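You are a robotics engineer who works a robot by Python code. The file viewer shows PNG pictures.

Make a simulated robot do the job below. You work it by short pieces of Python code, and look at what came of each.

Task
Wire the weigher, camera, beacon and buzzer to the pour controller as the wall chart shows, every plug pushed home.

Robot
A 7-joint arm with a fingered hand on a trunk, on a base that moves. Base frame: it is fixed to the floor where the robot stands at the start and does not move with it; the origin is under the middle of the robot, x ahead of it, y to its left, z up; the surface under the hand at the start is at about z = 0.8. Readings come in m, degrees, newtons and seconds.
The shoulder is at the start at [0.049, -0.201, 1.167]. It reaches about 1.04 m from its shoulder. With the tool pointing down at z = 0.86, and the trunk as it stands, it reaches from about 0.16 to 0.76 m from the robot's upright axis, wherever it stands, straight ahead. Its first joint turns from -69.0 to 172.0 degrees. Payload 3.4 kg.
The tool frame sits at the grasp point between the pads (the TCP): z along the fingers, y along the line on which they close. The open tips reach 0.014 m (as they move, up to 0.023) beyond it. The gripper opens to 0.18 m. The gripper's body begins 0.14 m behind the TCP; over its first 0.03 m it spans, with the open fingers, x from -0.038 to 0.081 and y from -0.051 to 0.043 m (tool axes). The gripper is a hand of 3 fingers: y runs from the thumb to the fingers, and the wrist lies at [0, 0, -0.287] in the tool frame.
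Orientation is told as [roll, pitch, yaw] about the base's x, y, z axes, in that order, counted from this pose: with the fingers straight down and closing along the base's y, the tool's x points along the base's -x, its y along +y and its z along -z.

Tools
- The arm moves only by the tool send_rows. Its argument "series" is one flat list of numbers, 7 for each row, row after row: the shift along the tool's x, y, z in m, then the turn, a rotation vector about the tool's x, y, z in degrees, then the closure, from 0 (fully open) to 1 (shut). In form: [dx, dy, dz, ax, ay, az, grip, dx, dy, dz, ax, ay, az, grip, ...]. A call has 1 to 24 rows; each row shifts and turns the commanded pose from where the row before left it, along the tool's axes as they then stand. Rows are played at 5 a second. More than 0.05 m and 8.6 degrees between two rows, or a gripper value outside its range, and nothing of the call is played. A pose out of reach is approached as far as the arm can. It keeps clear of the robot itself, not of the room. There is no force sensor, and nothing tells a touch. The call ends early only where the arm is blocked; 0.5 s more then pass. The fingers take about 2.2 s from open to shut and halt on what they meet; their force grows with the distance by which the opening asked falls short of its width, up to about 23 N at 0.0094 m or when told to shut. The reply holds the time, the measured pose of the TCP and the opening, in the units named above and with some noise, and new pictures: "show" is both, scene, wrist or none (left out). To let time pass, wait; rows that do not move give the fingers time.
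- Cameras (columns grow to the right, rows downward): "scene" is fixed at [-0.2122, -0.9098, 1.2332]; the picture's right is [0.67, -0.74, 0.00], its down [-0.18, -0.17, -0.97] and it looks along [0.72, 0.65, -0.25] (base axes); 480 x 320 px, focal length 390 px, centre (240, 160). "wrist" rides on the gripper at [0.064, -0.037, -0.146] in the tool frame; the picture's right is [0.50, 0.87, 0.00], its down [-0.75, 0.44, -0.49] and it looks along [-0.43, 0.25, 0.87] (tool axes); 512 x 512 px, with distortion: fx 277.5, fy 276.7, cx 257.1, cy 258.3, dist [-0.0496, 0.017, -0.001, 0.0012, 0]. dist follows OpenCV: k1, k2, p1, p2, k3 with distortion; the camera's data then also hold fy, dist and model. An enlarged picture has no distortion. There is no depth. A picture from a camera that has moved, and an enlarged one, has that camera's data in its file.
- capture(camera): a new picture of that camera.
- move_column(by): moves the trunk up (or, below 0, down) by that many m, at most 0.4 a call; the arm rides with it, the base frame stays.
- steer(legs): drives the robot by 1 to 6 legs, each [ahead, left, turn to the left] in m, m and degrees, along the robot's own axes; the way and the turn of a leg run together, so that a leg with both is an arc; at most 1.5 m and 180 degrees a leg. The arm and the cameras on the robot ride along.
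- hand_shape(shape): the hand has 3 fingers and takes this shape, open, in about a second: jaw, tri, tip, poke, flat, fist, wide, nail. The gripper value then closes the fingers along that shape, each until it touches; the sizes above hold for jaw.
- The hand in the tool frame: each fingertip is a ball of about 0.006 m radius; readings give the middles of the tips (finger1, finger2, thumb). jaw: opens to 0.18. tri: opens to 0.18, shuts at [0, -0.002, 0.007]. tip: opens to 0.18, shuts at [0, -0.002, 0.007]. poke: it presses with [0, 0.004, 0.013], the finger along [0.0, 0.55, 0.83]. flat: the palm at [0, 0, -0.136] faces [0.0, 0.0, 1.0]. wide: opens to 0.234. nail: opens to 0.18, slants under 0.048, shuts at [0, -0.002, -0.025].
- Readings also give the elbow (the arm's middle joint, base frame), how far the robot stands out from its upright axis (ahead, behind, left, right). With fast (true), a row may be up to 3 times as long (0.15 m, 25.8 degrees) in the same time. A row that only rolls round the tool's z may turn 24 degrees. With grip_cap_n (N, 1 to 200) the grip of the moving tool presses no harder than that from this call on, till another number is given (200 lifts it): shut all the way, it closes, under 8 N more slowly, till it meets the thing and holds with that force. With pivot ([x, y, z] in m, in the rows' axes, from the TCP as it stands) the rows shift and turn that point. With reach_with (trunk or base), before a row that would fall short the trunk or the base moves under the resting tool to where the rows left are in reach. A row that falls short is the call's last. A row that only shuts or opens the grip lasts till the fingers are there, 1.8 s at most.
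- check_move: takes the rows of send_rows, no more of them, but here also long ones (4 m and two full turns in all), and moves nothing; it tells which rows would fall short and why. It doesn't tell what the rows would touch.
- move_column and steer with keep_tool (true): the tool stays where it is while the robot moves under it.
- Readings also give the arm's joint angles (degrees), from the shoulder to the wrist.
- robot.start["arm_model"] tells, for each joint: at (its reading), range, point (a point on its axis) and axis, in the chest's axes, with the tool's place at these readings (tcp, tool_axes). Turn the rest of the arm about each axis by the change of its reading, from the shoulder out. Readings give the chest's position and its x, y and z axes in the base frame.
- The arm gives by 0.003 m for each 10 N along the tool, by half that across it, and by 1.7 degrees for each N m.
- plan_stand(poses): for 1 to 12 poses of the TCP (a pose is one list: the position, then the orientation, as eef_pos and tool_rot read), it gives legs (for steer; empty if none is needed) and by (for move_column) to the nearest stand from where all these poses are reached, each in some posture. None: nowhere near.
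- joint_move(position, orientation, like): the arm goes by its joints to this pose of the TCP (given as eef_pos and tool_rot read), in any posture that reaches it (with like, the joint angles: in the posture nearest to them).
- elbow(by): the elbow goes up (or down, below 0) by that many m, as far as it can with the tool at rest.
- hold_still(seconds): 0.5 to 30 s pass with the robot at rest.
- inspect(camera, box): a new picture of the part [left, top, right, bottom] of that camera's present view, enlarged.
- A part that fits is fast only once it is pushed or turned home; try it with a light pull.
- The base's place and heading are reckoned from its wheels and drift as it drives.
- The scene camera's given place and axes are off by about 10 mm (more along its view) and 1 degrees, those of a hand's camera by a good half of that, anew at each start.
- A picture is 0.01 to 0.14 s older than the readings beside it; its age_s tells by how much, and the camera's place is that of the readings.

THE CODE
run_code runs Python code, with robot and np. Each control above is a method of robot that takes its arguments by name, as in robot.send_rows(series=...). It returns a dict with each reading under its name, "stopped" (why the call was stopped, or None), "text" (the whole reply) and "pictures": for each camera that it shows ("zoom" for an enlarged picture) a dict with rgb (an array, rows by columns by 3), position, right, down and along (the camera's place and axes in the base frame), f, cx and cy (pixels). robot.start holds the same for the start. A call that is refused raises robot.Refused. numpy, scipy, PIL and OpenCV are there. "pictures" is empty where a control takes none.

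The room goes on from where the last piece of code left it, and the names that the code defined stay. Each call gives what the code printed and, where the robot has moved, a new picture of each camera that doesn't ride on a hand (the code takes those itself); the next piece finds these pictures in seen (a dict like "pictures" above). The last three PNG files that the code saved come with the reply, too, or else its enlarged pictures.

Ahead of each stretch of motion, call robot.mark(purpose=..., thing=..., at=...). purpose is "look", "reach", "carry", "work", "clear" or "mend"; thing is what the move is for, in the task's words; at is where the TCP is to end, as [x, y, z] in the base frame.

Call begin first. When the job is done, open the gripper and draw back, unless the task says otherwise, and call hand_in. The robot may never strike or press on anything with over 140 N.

Request:
begin()

```text
The code runs in /workdir/runs/start0.
clock: 0.0
eef_pos: [0.5303, 0.1977, 1.1603]
tool_rot: [0.0, 0.1, 0.0]
gripper_width: 0.1797
shape: jaw
fingertips: [[0.083, 0.0472, 0.0074], [-0.0834, 0.0484, 0.0071], [0.0, -0.0961, 0.0071]]
joint angles: [113.2, -9.2, -65.9, 70.2, 100.4, -115.2, -4.6]
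elbow: [0.3998, -0.1109, 1.294]
trunk travel left (down, up): [-0.275, 0.267]
robot x, y, heading: [-0.0025, -0.0001, 0.1]
stands out: [0.622, 0.255, 0.255, 0.269]
chest position: [0.0327, -0.0019, 1.168]
chest axes: [[0.995, 0.0001, -0.0995], [0.0, 1.0, 0.0008], [0.0995, -0.0008, 0.995]]
at 0 s; pictures: scene
```

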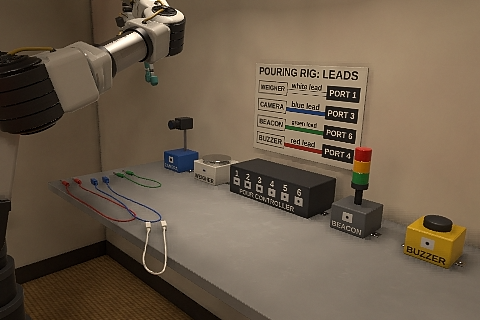

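```python
import json
print({k:v for k,v in robot.start.items() if k not in('pictures',)})
print(robot.start['pictures'].keys())
from PIL import Image
def save(p,name):
    Image.fromarray(p['rgb']).save(name)
def meta(p): return {k:(np.round(v,4).tolist() if hasattr(v,'__len__') and not isinstance(v,str) else v) for k,v in p.items() if k!='rgb'}
r=robot.capture(camera='wrist')
w0=r['pictures']['wrist']; print(meta(w0)); save(w0,'w0.png')
r=robot.inspect(camera='scene',box=[250,55,380,175]); z=r['pictures']['zoom']; print(meta(z),z['rgb'].shape); save(z,'z1.png')
r=robot.inspect(camera='scene',box=[50,150,200,290]); z=r['pictures']['zoom']; print(meta(z),z['rgb'].shape); save(z,'z2.png')
```

```text
{'stopped': None, 'text': 'clock: 0.0\neef_pos: [0.5303, 0.1977, 1.1603]\ntool_rot: [0.0, 0.1, 0.0]\ngripper_width: 0.1797\nshape: jaw\nfingertips: [[0.083, 0.0472, 0.0074], [-0.0834, 0.0484, 0.0071], [0.0, -0.0961, 0.0071]]\njoint angles: [113.2, -9.2, -65.9, 70.2, 100.4, -115.2, -4.6]\nelbow: [0.3998, -0.1109, 1.294]\ntrunk travel left (down, up): [-0.275, 0.267]\nrobot x, y, heading: [-0.0025, -0.0001, 0.1]\nstands out: [0.622, 0.255, 0.255, 0.269]\nchest position: [0.0327, -0.0019, 1.168]\nchest axes: [[0.995, 0.0001, -0.0995], [0.0, 1.0, 0.0008], [0.0995, -0.0008, 0.995]]', 'clock': 0.0, 'eef_pos': [0.5303, 0.1977, 1.1603], 'tool_rot': [0.0, 0.1, 0.0], 'gripper_width': 0.1797, 'shape': 'jaw', 'fingertips': [[0.083, 0.0472, 0.0074], [-0.0834, 0.0484, 0.0071], [0.0, -0.0961, 0.0071]], 'joint angles': [113.2, -9.2, -65.9, 70.2, 100.4, -115.2, -4.6], 'elbow': [0.3998, -0.1109, 1.294], 'trunk travel left (down, up)': [-0.275, 0.267], 'robot x, y, heading': [-0.0025, -0.0001, 0.1], 'stands out': [0.622, 0.255, 0.255, 0.269], 'chest position': [0.0327, -0.0019, 1.168], 'chest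 axes': [[0.995, 0.0001, -0.0995], [0.0, 1.0, 0.0008], [0.0995, -0.0008, 0.995]], 'arm_model': {'at': [113.19, -9.15, -65.89, 70.22, 100.39, -115.22, -4.61], 'range': [[-66.0, 170.0], [-23.0, 147.0], [-147.0, 147.0], [2.0, 144.0], [-164.0, 164.0], [-115.0, 115.0], [-172.0, 172.0]], 'point': [[0.0156, -0.1251, 0.0004], [0.0156, -0.2, 0.0004], [0.1201, -0.1817, 0.0457], [0.3547, -0.1098, 0.1614], [0.3885, -0.0122, 0.2188], [0.4612, 0.2004, 0.3295], [0.4668, 0.2003, 0.2748]], 'axis': [[-0.0001, -1.0, 0.0008], [0.3972, -0.0008, -0.9177], [0.9061, 0.1593, 0.392], [-0.3029, -0.4027, 0.8638], [0.0285, 0.9021, 0.4305], [0.9916, -0.0799, 0.1016], [0.1019, -0.0009, -0.9948]], 'slides': [False, False, False, False, False, False, False], 'tcp': [0.4905, 0.2001, 0.0438], 'tool_axes': [[-0.9948, -0.0005, -0.1019], [-0.0005, 1.0, -0.0009], [0.1019, -0.0009, -0.9948]]}}
dict_keys(['scene', 'wrist'])
{'position': [0.4655, 0.1608, 1.3063], 'right': [-0.5015, 0.8652, 0.003], 'down': [0.7539, 0.4352, 0.4922], 'along': [0.4246, 0.2491, -0.8705], 'f': 277.5, 'cx': 257.1, 'cy': 258.3, 'fy': 276.7, 'dist': [-0.0496, 0.017, -0.001, 0.0012, 0.0], 'model': 'radial', 'age_s': 0.029}
{'position': [-0.2122, -0.9098, 1.2332], 'right': [0.6712, -0.7413, 0.0], 'down': [-0.1839, -0.1666, -0.9687], 'along': [0.7181, 0.6502, -0.2482], 'f': 1039.8, 'cx': 40.0, 'cy': 280.0, 'age_s': 0.125} (320, 480, 3)
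{'position': [-0.2122, -0.9098, 1.2332], 'right': [0.6712, -0.7413, 0.0], 'down': [-0.1839, -0.1666, -0.9687], 'along': [0.7181, 0.6502, -0.2482], 'f': 891.3, 'cx': 502.9, 'cy': 22.9, 'age_s': 0.125} (320, 480, 3)
at 0 s; pictures: w0.png, z1.png, z2.png
```

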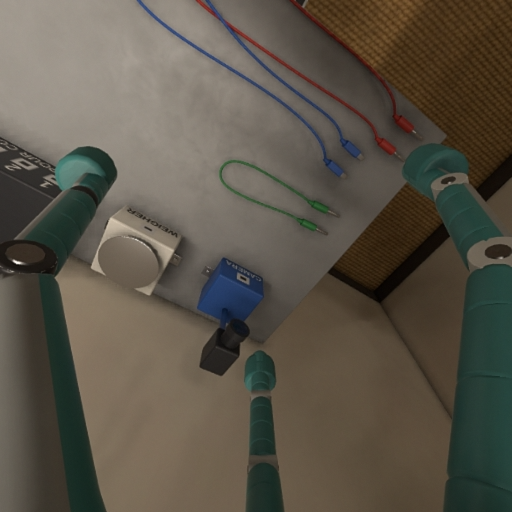

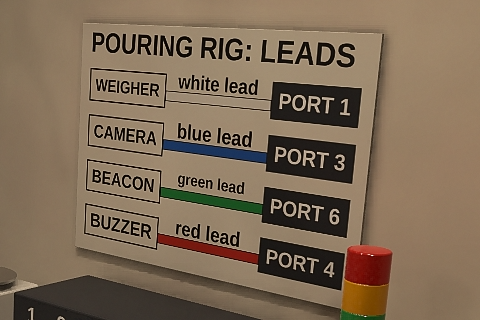

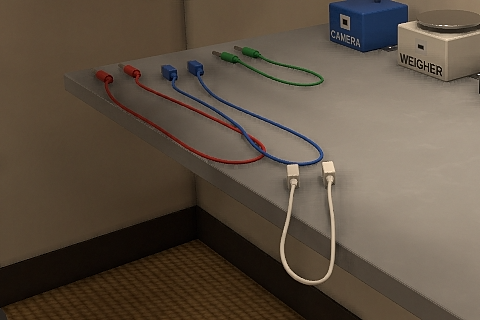

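```python
def zoom(cam,box,name=None,up=2):
    r=robot.inspect(camera=cam,box=box); z=r['pictures']['zoom']
    if name:
        im=Image.fromarray(z['rgb']); im=im.resize((im.width*up,im.height*up),Image.LANCZOS); im.save(name)
    return z
Z={}
Z['ctl']=zoom('scene',[225,155,315,215],'z1.png')
Z['cw']=zoom('scene',[155,135,245,195],'z2.png')
Z['bb']=zoom('scene',[320,185,470,285],'z3.png')
for k in Z: print(k,meta(Z[k]))
```

```text
ctl {'position': [-0.2122, -0.9098, 1.2332], 'right': [0.6712, -0.7413, 0.0], 'down': [-0.1839, -0.1666, -0.9687], 'along': [0.7181, 0.6502, -0.2482], 'f': 2079.6, 'cx': 80.0, 'cy': 26.7, 'age_s': 0.125}
cw {'position': [-0.2122, -0.9098, 1.2332], 'right': [0.6712, -0.7413, 0.0], 'down': [-0.1839, -0.1666, -0.9687], 'along': [0.7181, 0.6502, -0.2482], 'f': 2079.6, 'cx': 453.3, 'cy': 133.3, 'age_s': 0.125}
bb {'position': [-0.2122, -0.9098, 1.2332], 'right': [0.6712, -0.7413, 0.0], 'down': [-0.1839, -0.1666, -0.9687], 'along': [0.7181, 0.6502, -0.2482], 'f': 1247.8, 'cx': -256.0, 'cy': -80.0, 'age_s': 0.125}
at 0 s; pictures: z1.png, z2.png, z3.png
```

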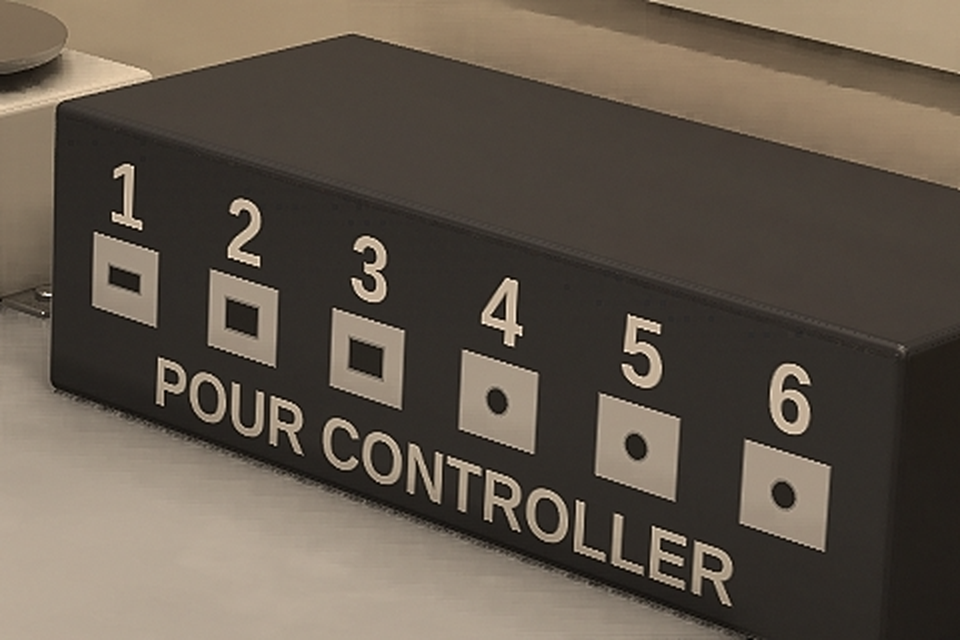

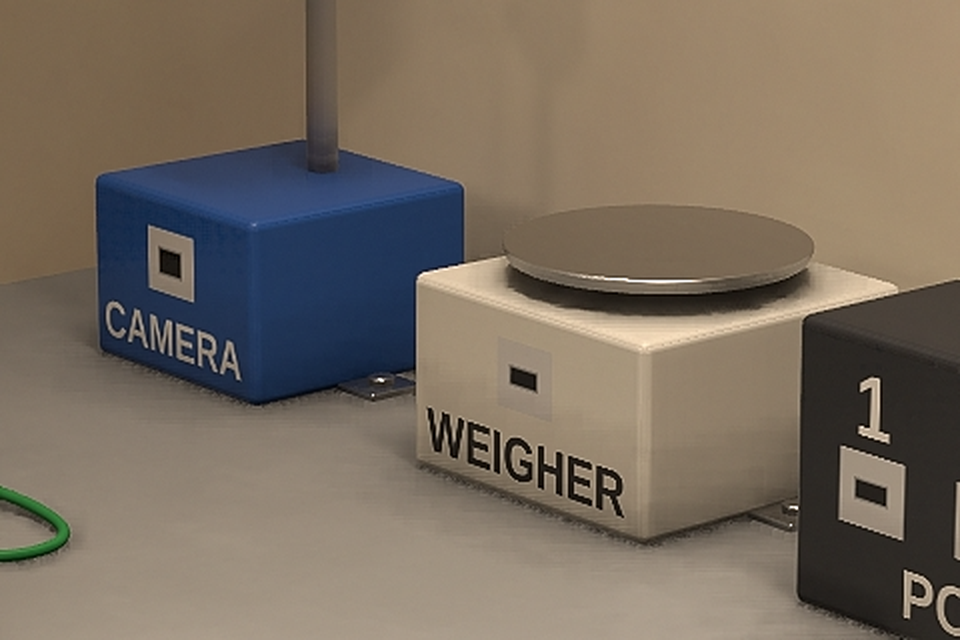

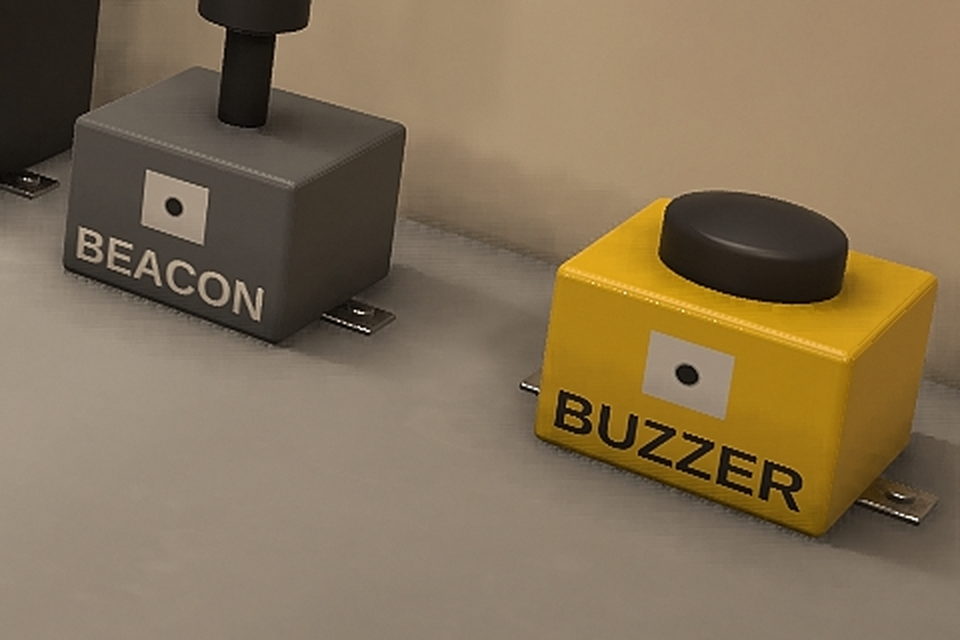

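```python
Z['pl']=zoom('scene',[55,160,145,220],'z1.png')
Z['wh']=zoom('scene',[115,205,195,258],'z2.png')
Z['wpl']=zoom('wrist',[290,105,430,245],'z3.png')
for k in ['pl','wh','wpl']: print(k,meta(Z[k]),Z[k]['rgb'].shape)
```

```text
pl {'position': [-0.2122, -0.9098, 1.2332], 'right': [0.6712, -0.7413, 0.0], 'down': [-0.1839, -0.1666, -0.9687], 'along': [0.7181, 0.6502, -0.2482], 'f': 2079.6, 'cx': 986.7, 'cy': 0.0, 'age_s': 0.125} (320, 480, 3)
wh {'position': [-0.2122, -0.9098, 1.2332], 'right': [0.6712, -0.7413, 0.0], 'down': [-0.1839, -0.1666, -0.9687], 'along': [0.7181, 0.6502, -0.2482], 'f': 2339.6, 'cx': 750.0, 'cy': -269.0, 'age_s': 0.125} (320, 480, 3)
wpl {'position': [0.4655, 0.1608, 1.3063], 'right': [-0.5015, 0.8652, 0.003], 'down': [0.7539, 0.4352, 0.4922], 'along': [0.4246, 0.2491, -0.8705], 'f': 985.9, 'cx': -117.0, 'cy': 559.2, 'age_s': 0.029} (512, 512, 3)
at 0 s; pictures: z1.png, z2.png, z3.png
```

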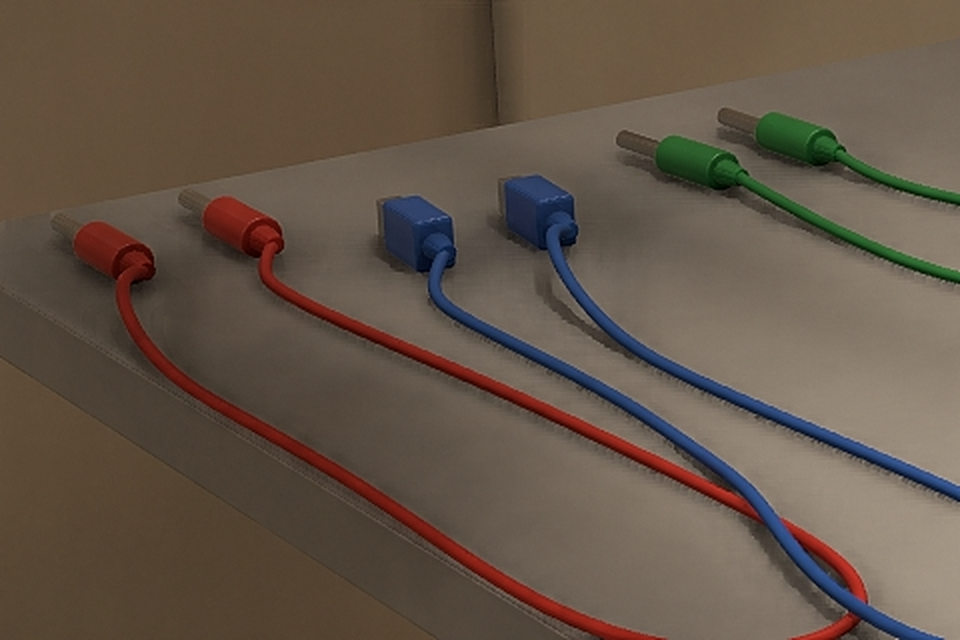

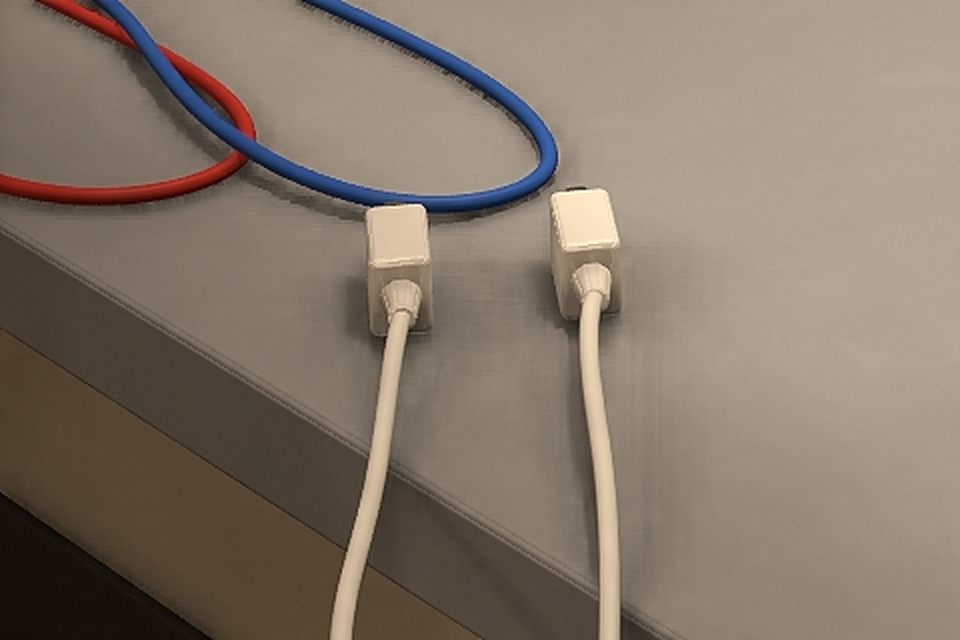

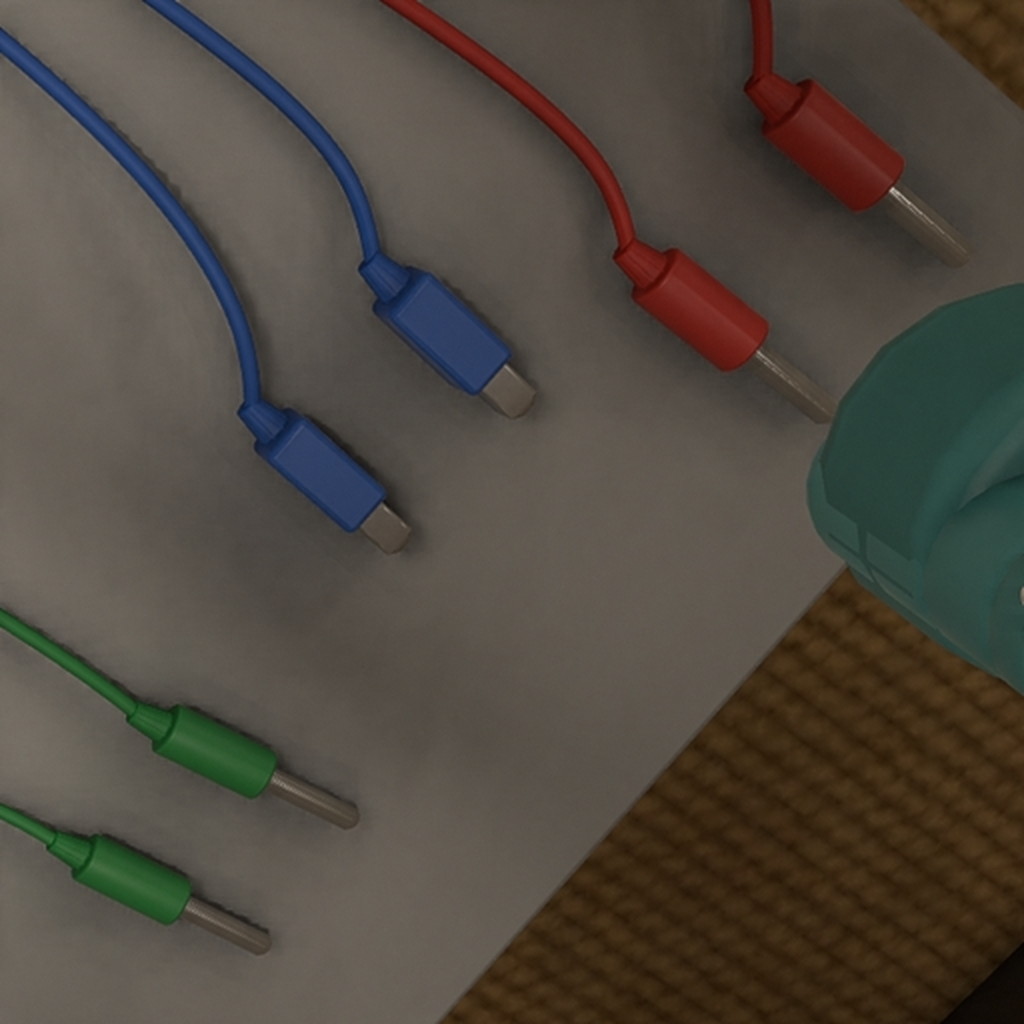

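```python
import cv2
from scipy.spatial.transform import Rotation as Rot
np.set_printoptions(precision=4,suppress=True,linewidth=150)
def ray(p,u,v):
    if 'dist' in p and p.get('dist') is not None:
        K=np.array([[p['f'],0,p['cx']],[0,p.get('fy',p['f']),p['cy']],[0,0,1]])
        x,y=cv2.undistortPoints(np.array([[[u,v]]],float),K,np.array(p['dist'],float))[0,0]
    else:
        x=(u-p['cx'])/p['f']; y=(v-p['cy'])/p.get('fy',p['f'])
    d=np.array(p['right'])*x+np.array(p['down'])*y+np.array(p['along'])
    return np.array(p['position'],float),d/np.linalg.norm(d)
def onz(p,u,v,z):
    o,d=ray(p,u,v); return o+d*(z-o[2])/d[2]
def onplane(p,u,v,P,n):
    o,d=ray(p,u,v); return o+d*np.dot(np.array(P)-o,n)/np.dot(d,n)
def tri(rays):
    A=np.zeros((3,3));b=np.zeros(3)
    for o,d in rays:
        M=np.eye(3)-np.outer(d,d);A+=M;b+=M@o
    X=np.linalg.solve(A,b)
    return X,[float(np.linalg.norm(np.cross(X-o,d))) for o,d in rays]
def proj(p,X):
    q=np.array(X)-np.array(p['position']); c=np.array([q@p['right'],q@p['down'],q@p['along']])
    if 'dist' in p and p.get('dist') is not None:
        K=np.array([[p['f'],0,p['cx']],[0,p.get('fy',p['f']),p['cy']],[0,0,1]])
        return cv2.projectPoints(c[None],np.zeros(3),np.zeros(3),K,np.array(p['dist'],float))[0][0,0]
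    return np.array([p['cx']+p['f']*c[0]/c[2],p['cy']+p['f']*c[1]/c[2]])
pairs={'redA_tip':((55,220),(962,258)),'redB_tip':((183,197),(825,412)),'greenA_tip':((620,139),(352,820)),'greenB_tip':((722,117),(265,945)),
'redA_body':((107,249),(833,146)),'redB_body':((235,224),(700,310)),'blueA_body':((415,232),(440,333)),'blueB_body':((537,211),(320,473)),'greenA_body':((690,161),(214,750)),'greenB_body':((790,137),(131,878))}
for k,(a,b) in pairs.items():
    print(k,tri([ray(Z['pl'],a[0]/2,a[1]/2),ray(Z['wpl'],b[0]/2,b[1]/2)]), onz(Z['wpl'],b[0]/2,b[1]/2,0.808))
Z['wdev']=zoom('wrist',[80,180,280,380],'z1.png')
Z['wctl']=zoom('wrist',[0,120,100,220],'z2.png')
Z['wblue']=zoom('wrist',[305,120,390,205],'z3.png')
```

```text
redA_tip (array([0.3537, 0.4396, 0.8122]), [0.01896158647199524, 0.01896158647199517]) [0.3696 0.4294 0.808 ]
redB_tip (array([0.3954, 0.4362, 0.8126]), [0.018524249636204807, 0.01852424963620469]) [0.4108 0.4268 0.808 ]
greenA_tip (array([0.5358, 0.3992, 0.8145]), [0.01640535817114276, 0.016405358171142588]) [0.5507 0.3932 0.808 ]
greenB_tip (array([0.5767, 0.4004, 0.8148]), [0.015645355417020102, 0.01564535541701998]) [0.5918 0.3954 0.808 ]
redA_body (array([0.3516, 0.3958, 0.8126]), [0.019031739808802437, 0.01903173980880255]) [0.3675 0.3861 0.808 ]
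redB_body (array([0.3932, 0.3934, 0.8132]), [0.018659436234944038, 0.01865943623494395]) [0.4087 0.3844 0.808 ]
blueA_body (array([0.4288, 0.342 , 0.8149]), [0.017542748270236923, 0.017542748270236944]) [0.4435 0.3345 0.808 ]
blueB_body (array([0.4688, 0.3366, 0.8153]), [0.016798972205206198, 0.016798972205206104]) [0.4834 0.3299 0.808 ]
greenA_body (array([0.5379, 0.3556, 0.8154]), [0.01675380770633844, 0.016753807706338286]) [0.5535 0.3496 0.808 ]
greenB_body (array([0.5779, 0.3566, 0.8163]), [0.01614405381789886, 0.01614405381789903]) [0.594  0.3517 0.808 ]
at 0 s; pictures: z1.png, z2.png, z3.png
```

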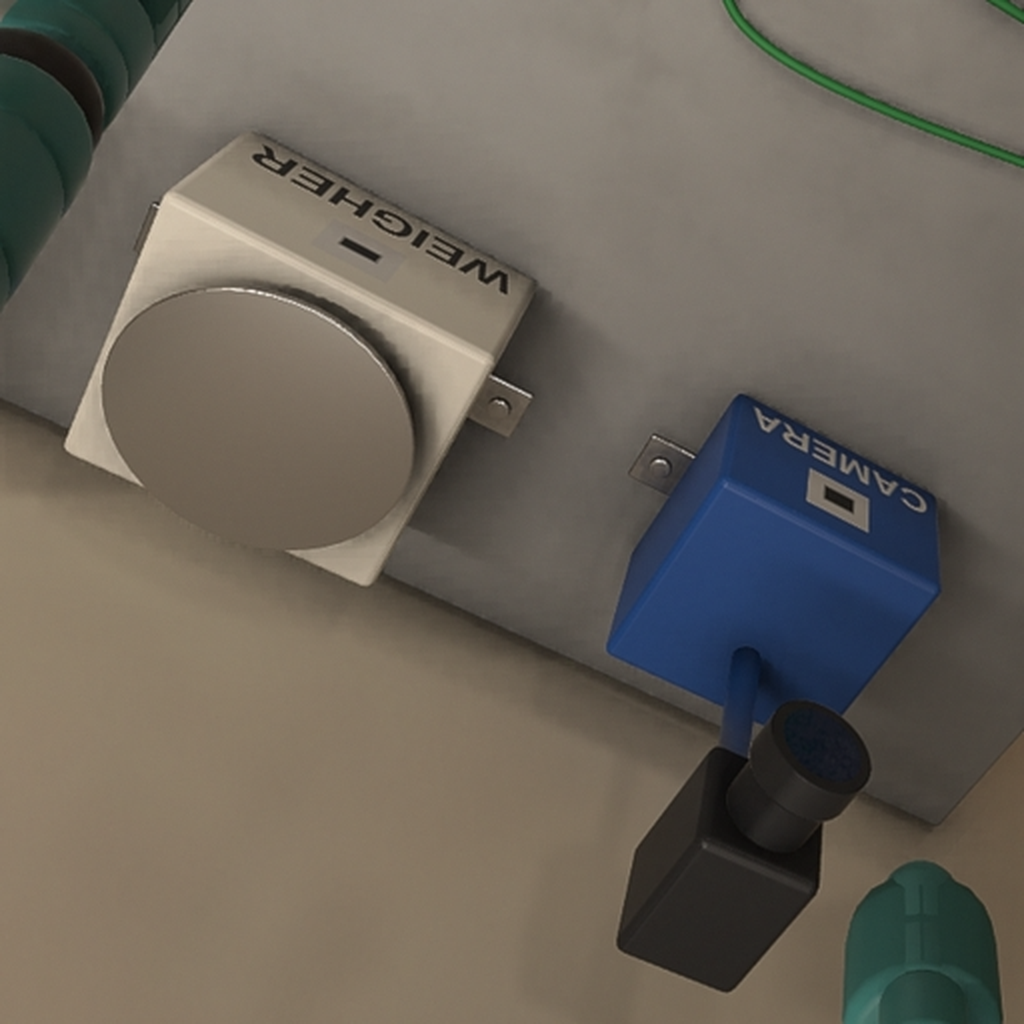

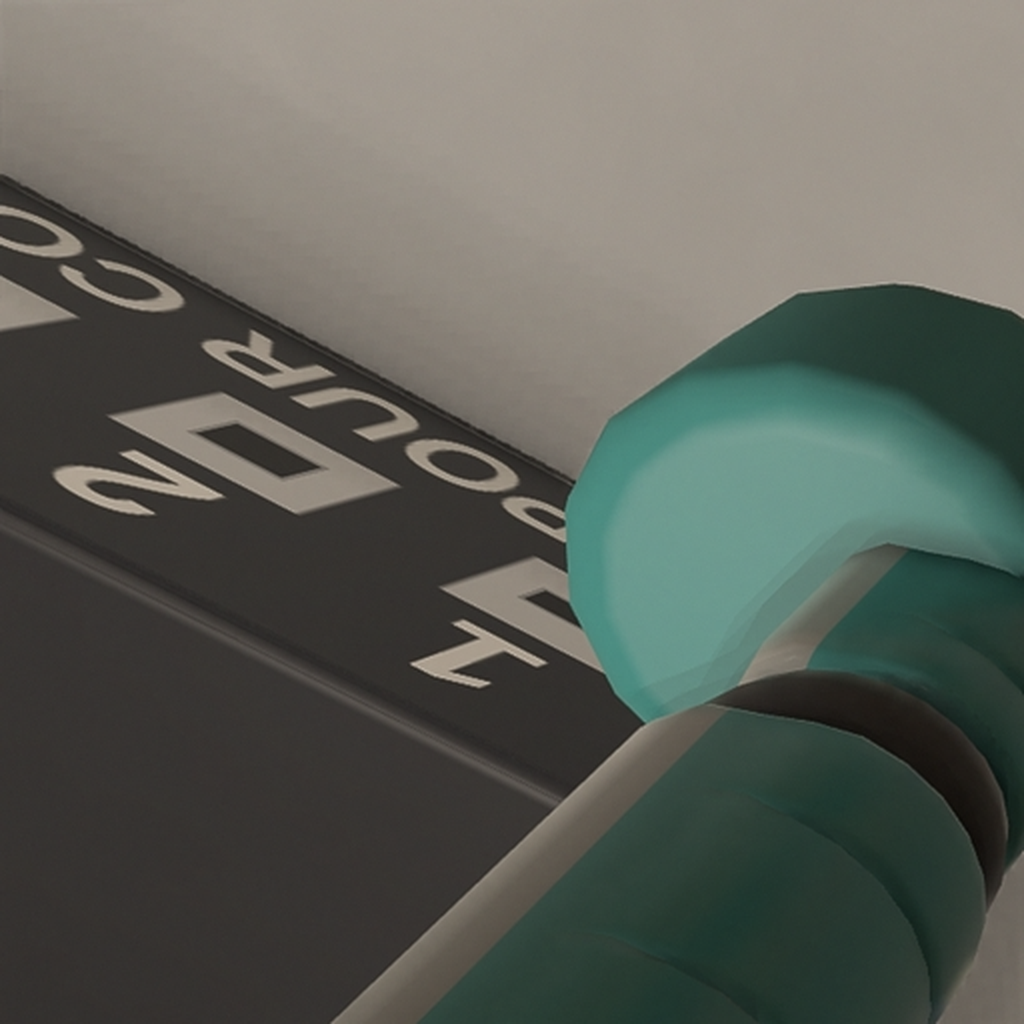

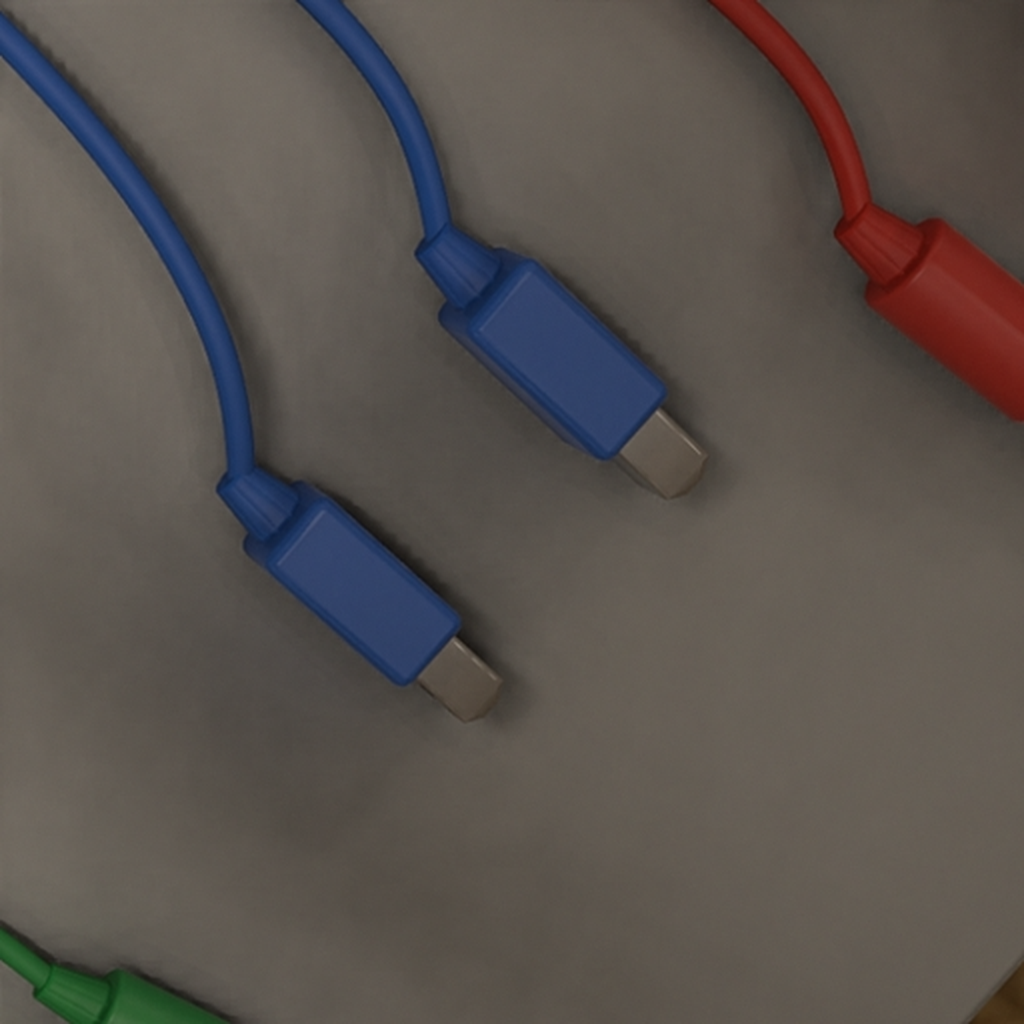

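```python
def P(k,u,v,z,up=2): return onz(Z[k],(u+0.5)/up-0.5,(v+0.5)/up-0.5,z)
def Rr(k,u,v,up=2): return ray(Z[k],(u+0.5)/up-0.5,(v+0.5)/up-0.5)
c=[P('wblue',*q,0.822) for q in [(531,259),(668,392),(607,461),(468,328)]]
print(np.array(c),[np.linalg.norm(c[i]-c[(i+1)%4]) for i in range(4)])
c=[P('wblue',*q,0.815) for q in [(661,408),(706,455),(668,498),(618,455)]]
print(np.array(c),[np.linalg.norm(c[i]-c[(i+1)%4]) for i in range(4)])
c=[P('wpl',*q,0.808) for q in [(675,249),(768,325),(728,371),(633,295),(758,350),(828,415),(622,250)]]
print(np.array(c),[np.linalg.norm(c[i]-c[(i+1)%4]) for i in range(4)])
c=[P('wpl',*q,0.808) for q in [(180,705),(277,757),(252,797),(153,747),(270,780),(355,822),(135,711)]]
print(np.array(c),[np.linalg.norm(c[i]-c[(i+1)%4]) for i in range(4)])
print('weigher sock',tri([Rr('cw',523,378),Rr('wdev',361,250)]))
print('cam sock',tri([Rr('cw',170,263),Rr('wdev',839,500)]))
print('port2',tri([Rr('ctl',242,318),Rr('wctl',261,451)]))
print('weigher bottom', P('wdev',252,131,0.8),P('wdev',537,283,0.8),P('cw',643,543,0.8),P('cw',418,465,0.8))
print('cam bottom', P('wdev',740,394,0.8),P('wdev',937,500,0.8),P('cw',257,403,0.8),P('cw',101,350,0.8))
print('ctl bottom', P('wctl',2,176,0.8),P('wctl',570,483,0.8),P('ctl',52,388,0.8),P('ctl',740,636,0.8))
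print('beacon', P('bb',65,270,0.8),P('bb',277,343,0.8),'buzzer',P('bb',536,436,0.8),P('bb',820,537,0.8))
print('white', P('wh',397,235,0.82),P('wh',585,218,0.82),P('wh',395,208,0.82),P('wh',399,262,0.82),P('wh',579,191,0.82),P('wh',590,246,0.82))
s=robot.start['pictures']['scene']
for q in [(52,185),(130,232),(260,310),(161,162),(480,253)]: print(q,onz(s,*q,0.8))
print(onz(w0,445,135,0.8),onz(w0,263,343,0.8),onz(w0,310,10,0.8))
```

```text
[[0.4354 0.319  0.822 ]
 [0.4393 0.3469 0.822 ]
 [0.4507 0.3455 0.822 ]
 [0.4468 0.3171 0.822 ]] [np.float64(0.02813433394016369), np.float64(0.011569708829970785), np.float64(0.028632058046880574), np.float64(0.011524053368155776)]
[[0.441  0.3501 0.815 ]
 [0.4427 0.36   0.815 ]
 [0.4501 0.3592 0.815 ]
 [0.4491 0.349  0.815 ]] [np.float64(0.009995508337811123), np.float64(0.007369109816000781), np.float64(0.010217204087290878), np.float64(0.008129304607564496)]
[[0.4017 0.3699 0.808 ]
 [0.4031 0.4005 0.808 ]
 [0.4155 0.3996 0.808 ]
 [0.4141 0.3682 0.808 ]
 [0.4084 0.4024 0.808 ]
 [0.4109 0.4277 0.808 ]
 [0.4081 0.3593 0.808 ]] [np.float64(0.0306626986099508), np.float64(0.012460427612929726), np.float64(0.0313789247302853), np.float64(0.012532868581664393)]
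[[0.548  0.3345 0.808 ]
 [0.5467 0.3649 0.808 ]
 [0.5589 0.3659 0.808 ]
 [0.5608 0.335  0.808 ]
 [0.5527 0.3672 0.808 ]
 [0.5507 0.3941 0.808 ]
 [0.5552 0.3253 0.808 ]] [np.float64(0.030453070749998954), np.float64(0.012247520596478986), np.float64(0.030945826779881096), np.float64(0.012772818873997031)]
weigher sock (array([0.7205, 0.0979, 0.8504]), [0.011988008754055745, 0.011988008754055849])
cam sock (array([0.7261, 0.2945, 0.8546]), [0.012682581306634447, 0.01268258130663426])
port2 (array([ 0.7146, -0.1166,  0.8453]), [0.01202516196202881, 0.012025161962028645])
weigher bottom [0.7358 0.0317 0.8   ] [0.7407 0.1496 0.8   ] [0.7074 0.0416 0.8   ] [0.7158 0.1639 0.8   ]
cam bottom [0.7457 0.2432 0.8   ] [0.7502 0.3422 0.8   ] [0.7277 0.2676 0.8   ] [0.7341 0.3704 0.8   ]
ctl bottom [ 0.7253 -0.1999  0.8   ] [ 0.7299 -0.1049  0.8   ] [ 0.6991 -0.0379  0.8   ] [ 0.6749 -0.3188  0.8   ]
beacon [ 0.6664 -0.4397  0.8   ] [ 0.6607 -0.536   0.8   ] buzzer [ 0.6517 -0.6393  0.8   ] [ 0.644  -0.7359  0.8   ]
white [ 0.3238 -0.1024  0.82  ] [ 0.3567 -0.1251  0.82  ] [ 0.3321 -0.0898  0.82  ] [ 0.3158 -0.1146  0.82  ] [ 0.3649 -0.1122  0.82  ] [ 0.3483 -0.138   0.82  ]
(52, 185) [0.322 0.482 0.8  ]
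(130, 232) [ 0.2897 -0.0694  0.8   ]
(260, 310) [ 0.2635 -0.5274  0.8   ]
(161, 162) [0.7822 0.4583 0.8   ]
(480, 253) [ 0.7707 -0.7705  0.8   ]
[0.3421 0.462  0.8   ] [0.9204 0.4435 0.8   ] [0.3245 0.1671 0.8   ]
at 0 s; pictures: none, as the robot has not moved
```

```python
Z['hand']=zoom('scene',[100,0,235,90],'z1.png')
Z['tipf']=zoom('wrist',[215,335,305,425],'z2.png')
Z['tipf1']=zoom('wrist',[392,130,512,280],'z3.png')
```

```text
at 0 s; pictures: z1.png, z2.png, z3.png
```

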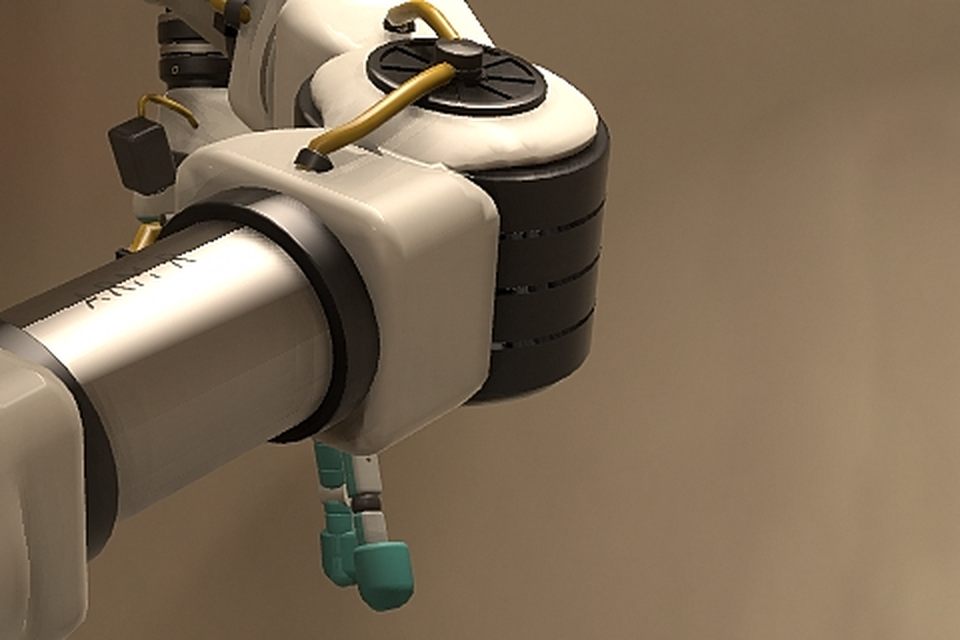

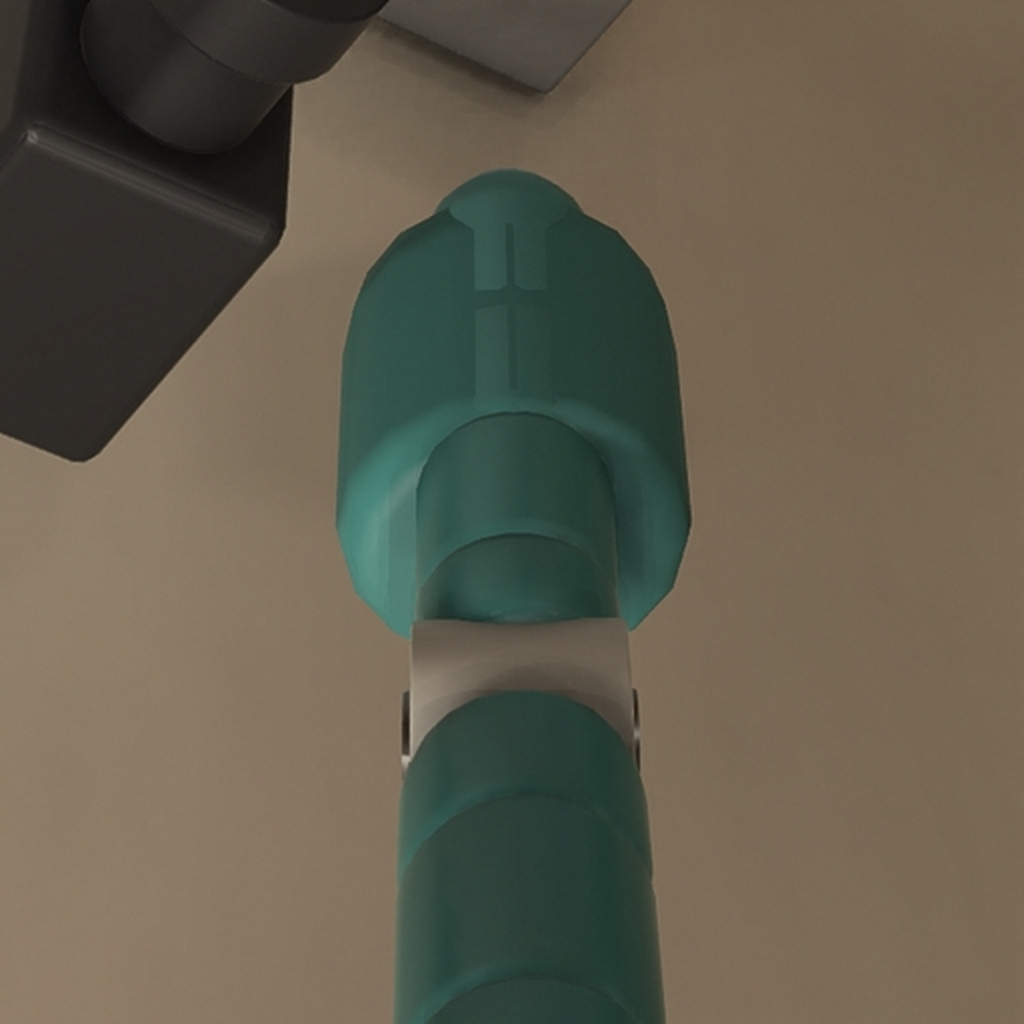

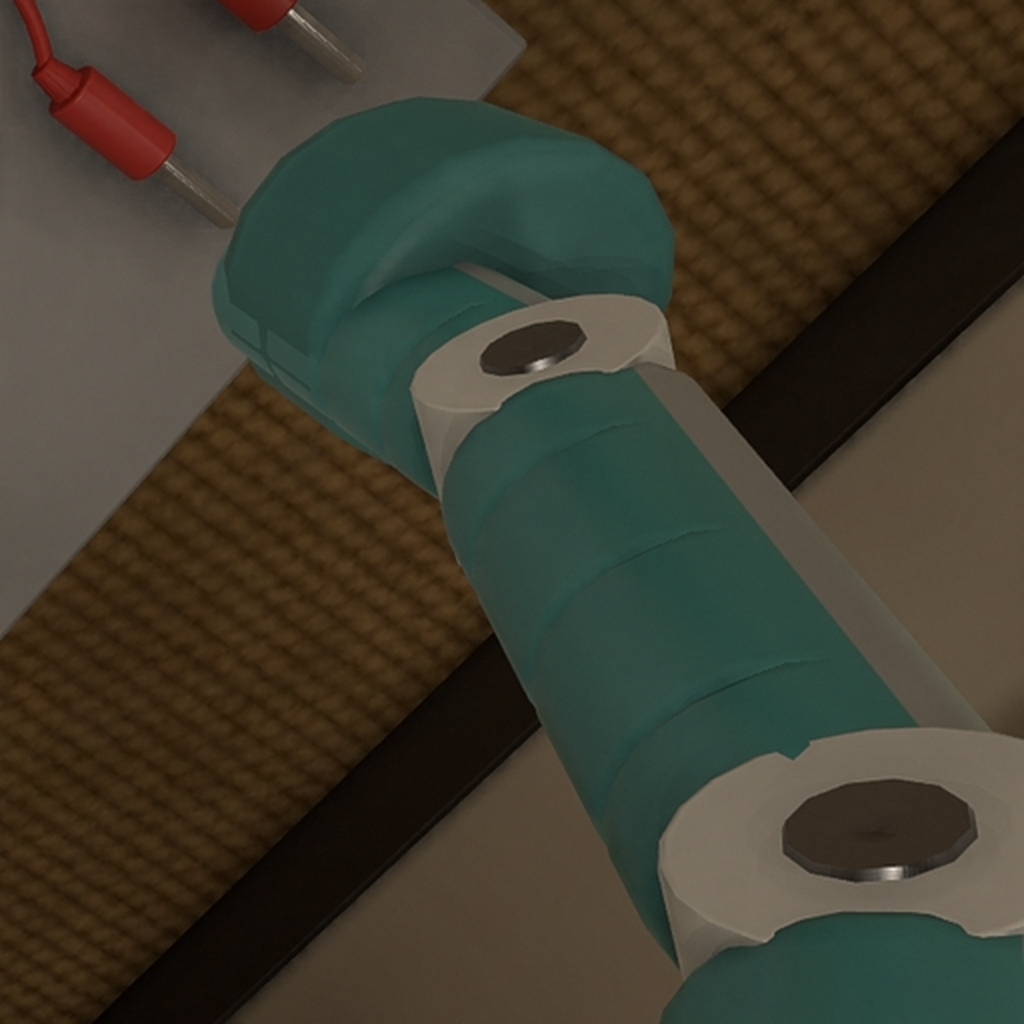

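```python
R0=np.diag([-1.,1,-1])
def Rtool(rot): return Rot.from_euler('xyz',rot,degrees=True).as_matrix()@R0
def rotof(R): return Rot.from_matrix(R@R0.T).as_euler('xyz',degrees=True)
Rs=Rtool(robot.start['tool_rot']); ps=np.array(robot.start['eef_pos'])
def toolray(k,u,v):
    o,d=Rr(k,u,v); return Rs.T@(o-ps),Rs.T@d
def tz(k,u,v,z):
    o,d=toolray(k,u,v); return o+d*(z-o[2])/d[2]
print('cam in tool',toolray('tipf',512,512)[0])
e=np.array([-0.866,0.5,0]); t=np.array([0.5,0.866,0])
for nm,(u,v) in {'balltop':(508,170),'ridge low':(510,225),'ridge mid':(510,297),'ridge top':(512,400)}.items():
    o,d=toolray('tipf',u,v); s_=(0.090-o@e)/(d@e); X=o+d*s_; print(nm,X@e,X@t,X[2])
for z in (-0.012,-0.018):
  print('z',z)
  for (u,v) in [(512,400),(440,410),(380,455),(336,520),(355,590),(410,637),(690,520),(675,585),(632,628)]:
    X=tz('tipf',u,v,z); print('  f2',np.round([X@e*1000,X@t*1000],1))
  e2=np.array([0,-1.,0]); t2=np.array([1.,0,0])
  for (u,v) in [(612,418),(680,375),(780,362),(900,385),(1020,470),(567,510),(575,600),(620,700),(645,720)]:
    X=tz('wctl',u,v,z); print('  th',np.round([X@e2*1000,X@t2*1000],1))
  e1=np.array([0.866,0.5,0]); t1=np.array([-0.5,0.866,0])
  for (u,v) in [(315,370),(330,290),(400,200),(480,150),(585,137),(645,175),(675,240),(668,310)]:
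    X=tz('tipf1',u,v,z); print('  f1',np.round([X@e1*1000,X@t1*1000],1))
# sockets
n=np.array([np.cos(np.radians(-3)),np.sin(np.radians(-3)),0])
def F(k,u,v,P0): 
    o,d=Rr(k,u,v); return o+d*np.dot(np.array(P0)-o,n)/np.dot(d,n)
P0=[0.699,-0.04,0.8]
for nm,q in {'plate3':[(333,308),(405,331),(402,410),(330,386)],'hole3':[(349,338),(384,349),(383,381),(348,370)],'hole1':[(108,265),(141,274),(140,294),(107,284)],'hole6':[(771,494),(796,497),(784,479),(783,512)],'hole4':[(486,400),(509,402),(498,386),(497,416)],'face':[(57,104),(903,352),(52,388)]}.items():
    print(nm,np.round(np.array([F('ctl',*p,P0) for p in q])*1000,1).tolist())
```

```text
cam in tool [ 0.0651 -0.0369 -0.1459]
balltop 0.09000000000000002 0.0029956816375111225 0.0021972299906042603
ridge low 0.09000000000000001 0.0030845798872964725 -0.0025384794066574956
ridge mid 0.09000000000000001 0.003023439456543468 -0.008464266646170115
ridge top 0.08999999999999998 0.0030682392572273427 -0.016443855224108128
z -0.012
  f2 [95.7  3.2]
  f2 [96.6 -1.6]
  f2 [101.1  -5.6]
  f2 [107.8  -8.7]
  f2 [115.3  -7.5]
  f2 [120.4  -3.8]
  f2 [107.8  15.3]
  f2 [114.7  14.5]
  f2 [119.4  11.7]
  th [106.  -1.]
  th [103.6   2.7]
  th [99.6  5.7]
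  th [94.4  7.5]
  th [88.4  6.4]
  th [107.1  -6.6]
  th [106.  -10.9]
  th [103.1 -15. ]
  th [101.8 -15.5]
  f1 [88.7  3.8]
  f1 [91.1 -1.4]
  f1 [96.8 -5.1]
  f1 [102.3  -5.7]
  f1 [108.7  -3. ]
  f1 [111.9   1.6]
  f1 [113.    7.3]
  f1 [111.7  12.1]
z -0.018
  f2 [88.  3.]
  f2 [89.  -1.5]
  f2 [93.3 -5.3]
  f2 [99.6 -8.3]
  f2 [106.7  -7.2]
  f2 [111.7  -3.6]
  f2 [99.7 14.6]
  f2 [106.3  13.9]
  f2 [110.7  11.2]
  th [102.9   2. ]
  th [100.6   5.5]
  th [96.8  8.3]
  th [91.8 10.1]
  th [86.1  9. ]
  th [104.   -3.4]
  th [102.9  -7.5]
  th [100.1 -11.4]
  th [ 98.9 -11.8]
  f1 [86.5  0.7]
  f1 [88.7 -4.2]
  f1 [94.1 -7.8]
  f1 [99.4 -8.4]
  f1 [105.6  -5.8]
  f1 [108.6  -1.3]
  f1 [109.6   4. ]
  f1 [108.4   8.7]
plate3 [[692.7, -159.3, 854.6], [691.2, -187.9, 854.1], [691.3, -187.2, 829.6], [692.8, -158.5, 830.0]]
hole3 [[692.4, -165.9, 846.8], [691.7, -179.8, 846.7], [691.7, -179.6, 836.7], [692.4, -165.6, 836.8]]
hole1 [[697.8, -63.8, 846.8], [697.0, -78.4, 847.1], [697.0, -78.0, 840.5], [697.8, -63.3, 840.5]]
hole6 [[684.3, -320.8, 838.8], [683.9, -329.1, 840.1], [684.1, -324.9, 844.2], [684.1, -325.0, 834.8]]
hole4 [[689.6, -219.3, 840.6], [689.2, -227.9, 842.1], [689.4, -223.7, 845.9], [689.4, -223.6, 836.8]]
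face [[698.9, -41.1, 894.6], [682.2, -361.2, 888.8], [699.1, -37.9, 800.0]]
at 0 s; pictures: none, as the robot has not moved
```

```python
from scipy.spatial.transform import Slerp
from scipy.optimize import least_squares
def Rgrip(yaw,th,roll=0):
    # plug forward azimuth yaw, hand leaning back by th from vertical, thumb on top/front
    t=np.radians(th)
    z=np.array([np.sin(t),0,-np.cos(t)]); y=np.array([-np.cos(t),0,-np.sin(t)]); x=np.cross(y,z)
    return Rot.from_euler('z',yaw,degrees=True).as_matrix()@Rot.from_euler('x',roll,degrees=True).as_matrix()@np.c_[x,y,z]
S={'p':ps.copy(),'R':Rs.copy(),'g':0.0}
def rows_for(poses,p=None,R=None):
    p=S['p'] if p is None else p; R=S['R'] if R is None else R
    out=[]
    for (q,Q,g) in poses:
        out.append(list(R.T@(np.array(q)-p))+list(np.degrees(Rot.from_matrix(R.T@Q).as_rotvec()))+[float(g)])
        p=np.array(q);R=Q
    return np.array(out)
AM=robot.start['arm_model']
cp=np.array(robot.start['chest position']); cA=np.array(robot.start['chest axes']).T
def fk(q):
    T=np.eye(4); pts=[]
    for i in range(7):
        a=np.array(AM['axis'][i]);a/=np.linalg.norm(a);pt=np.array(AM['point'][i])
        pts.append(cp+cA@(T[:3,:3]@pt+T[:3,3]))
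        Rj=Rot.from_rotvec(a*np.radians(q[i]-AM['at'][i])).as_matrix();M=np.eye(4);M[:3,:3]=Rj;M[:3,3]=pt-Rj@pt;T=T@M
    return cp+cA@(T[:3,:3]@np.array(AM['tcp'])+T[:3,3]), cA@T[:3,:3]@np.array(AM['tool_axes']).T, np.array(pts)
print(fk(AM['at']))
lo=np.array(AM['range'])[:,0];hi=np.array(AM['range'])[:,1]
def ik(p,R,q0,w=0.0004):
    q0=np.clip(np.array(q0,float),lo+0.01,hi-0.01)
    def f(q):
        a,B,_=fk(q); return np.r_[(a-p)*10,Rot.from_matrix(B.T@R).as_rotvec()*3,(q-q0)*w]
    s=least_squares(f,q0,bounds=(lo,hi)); return s.x,np.linalg.norm(s.fun[:6])
def ikpath(p0,R0_,p1,R1,q,n=12,via=None):
    sl=Slerp([0,1],Rot.from_matrix([R0_,R1]))
    for t in np.linspace(0,1,n+1)[1:]:
        q,e=ik(p0+(np.array(p1)-p0)*t,sl(t).as_matrix(),q)
    return q,e
th=50
q=AM['at'];p=ps;R=Rs
seq=[('mid',[0.56,0.25,1.05],Rgrip(0,25)),('greenB',[0.594,0.35,0.82],Rgrip(92,th)),('port6',[0.68,-0.33,0.85],Rgrip(-2,th)),('beacon',[0.67,-0.5,0.85],Rgrip(-2,th)),('buzzer',[0.66,-0.71,0.85],Rgrip(-2,th)),('white',[0.35,-0.12,0.82],Rgrip(57,th)),('cam',[0.72,0.29,0.85],Rgrip(-2,th)),('red',[0.37,0.38,0.82],Rgrip(86,th))]
for nm,p1,R1 in seq:
    q,e=ikpath(p,R,p1,R1,q); p=np.array(p1);R=R1
    print(nm,np.round(q),round(e,4),fk(q)[2][3])
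for i in range(2,len(seq)+1):
    rw=rows_for([(a,b,0.8) for _,a,b in seq[:i]])
    try: print(seq[i-1][0],robot.check_move(series=rw.ravel().tolist())['text'])
    except Exception as ex: print(seq[i-1][0],ex)
```

```text
(array([0.5251, 0.1982, 1.1629]), array([[-1.    , -0.0006,  0.0024],
       [-0.0005,  1.    , -0.0001],
       [-0.0024, -0.    , -1.    ]]), array([[ 0.0483, -0.127 ,  1.1667],
       [ 0.0483, -0.2019,  1.1667],
       [ 0.1567, -0.1836,  1.2014],
       [ 0.4017, -0.1118,  1.2932],
       [ 0.441 , -0.0142,  1.347 ],
       [ 0.5244,  0.1983,  1.4501],
       [ 0.5245,  0.1982,  1.3951]]))
mid [107.  -9. -83.  91.  77. -99. -82.] 0.0 [ 0.415  -0.1123  1.2475]
greenB [ 107.  -11. -147.   74.   49.   25. -122.] 0.0018 [ 0.4201 -0.1101  1.215 ]
port6 [  89.   71. -113.  120.   16.  -48.  -92.] 0.0 [ 0.1993 -0.5558  1.1359]
beacon [  92.   84. -114.  109.   27.  -28. -111.] 0.0 [ 0.1148 -0.5818  1.1491]
buzzer [ 126.   83. -147.   85.   89.  -14. -172.] 0.1025 [ 0.1167 -0.5817  1.1762]
white [ -27.   98.  -26.  144.  -30.  -12. -100.] 0.0041 [ 0.0954 -0.5846  1.1866]
cam [-66. 147.  54. 122.  27. -41. -64.] 2.9288 [ 0.3737 -0.3897  1.2555]
red [ -66.  147.   50.  137.   25.  -11. -117.] 2.3796 [ 0.3735 -0.3908  1.2537]
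greenB every row is in reach
fingertips at the last pose, as now bent (base frame): [[0.677, 0.329, 0.781], [0.511, 0.323, 0.78], [0.59, 0.418, 0.891]]
port6 every row is in reach
fingertips at the last pose, as now bent (base frame): [[0.651, -0.411, 0.811], [0.656, -0.245, 0.811], [0.746, -0.331, 0.921]]
beacon every row is in reach
fingertips at the last pose, as now bent (base frame): [[0.641, -0.581, 0.811], [0.647, -0.415, 0.811], [0.736, -0.501, 0.921]]
buzzer would fall short: row 5 (row 5: joint 7 at its end (1 is at the shoulder); short by 0.022 m and 0.0 degrees; another posture of the arm reaches the last pose; with reach_with the robot looks for a place from which the rows are in reach)
fingertips at the last pose, as now bent (base frame): [[0.631, -0.791, 0.811], [0.637, -0.625, 0.811], [0.726, -0.711, 0.921]]
white would fall short: row 5, 6 (row 5: joint 7 at its end (1 is at the shoulder); short by 0.022 m and 0.0 degrees; another posture of the arm reaches the last pose; with reach_with the robot looks for a place from which the rows are in reach)
fingertips at the last pose, as now bent (base frame): [[0.405, -0.185, 0.78], [0.265, -0.095, 0.78], [0.385, -0.062, 0.891]]
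cam would fall short: row 5, 6, 7 (row 5: joint 7 at its end (1 is at the shoulder); short by 0.022 m and 0.0 degrees; another posture of the arm reaches the last pose; with reach_with the robot looks for a place from which the rows are in reach)
fingertips at the last pose, as now bent (base frame): [[0.69, 0.209, 0.811], [0.696, 0.375, 0.811], [0.786, 0.289, 0.921]]
red would fall short: row 5, 6, 7, 8 (row 5: joint 7 at its end (1 is at the shoulder); short by 0.022 m and 0.0 degrees; another posture of the arm reaches the last pose; with reach_with the robot looks for a place from which the rows are in reach)
fingertips at the last pose, as now bent (base frame): [[0.45, 0.35, 0.78], [0.284, 0.361, 0.78], [0.373, 0.448, 0.89]]
at 0 s; pictures: scene
```

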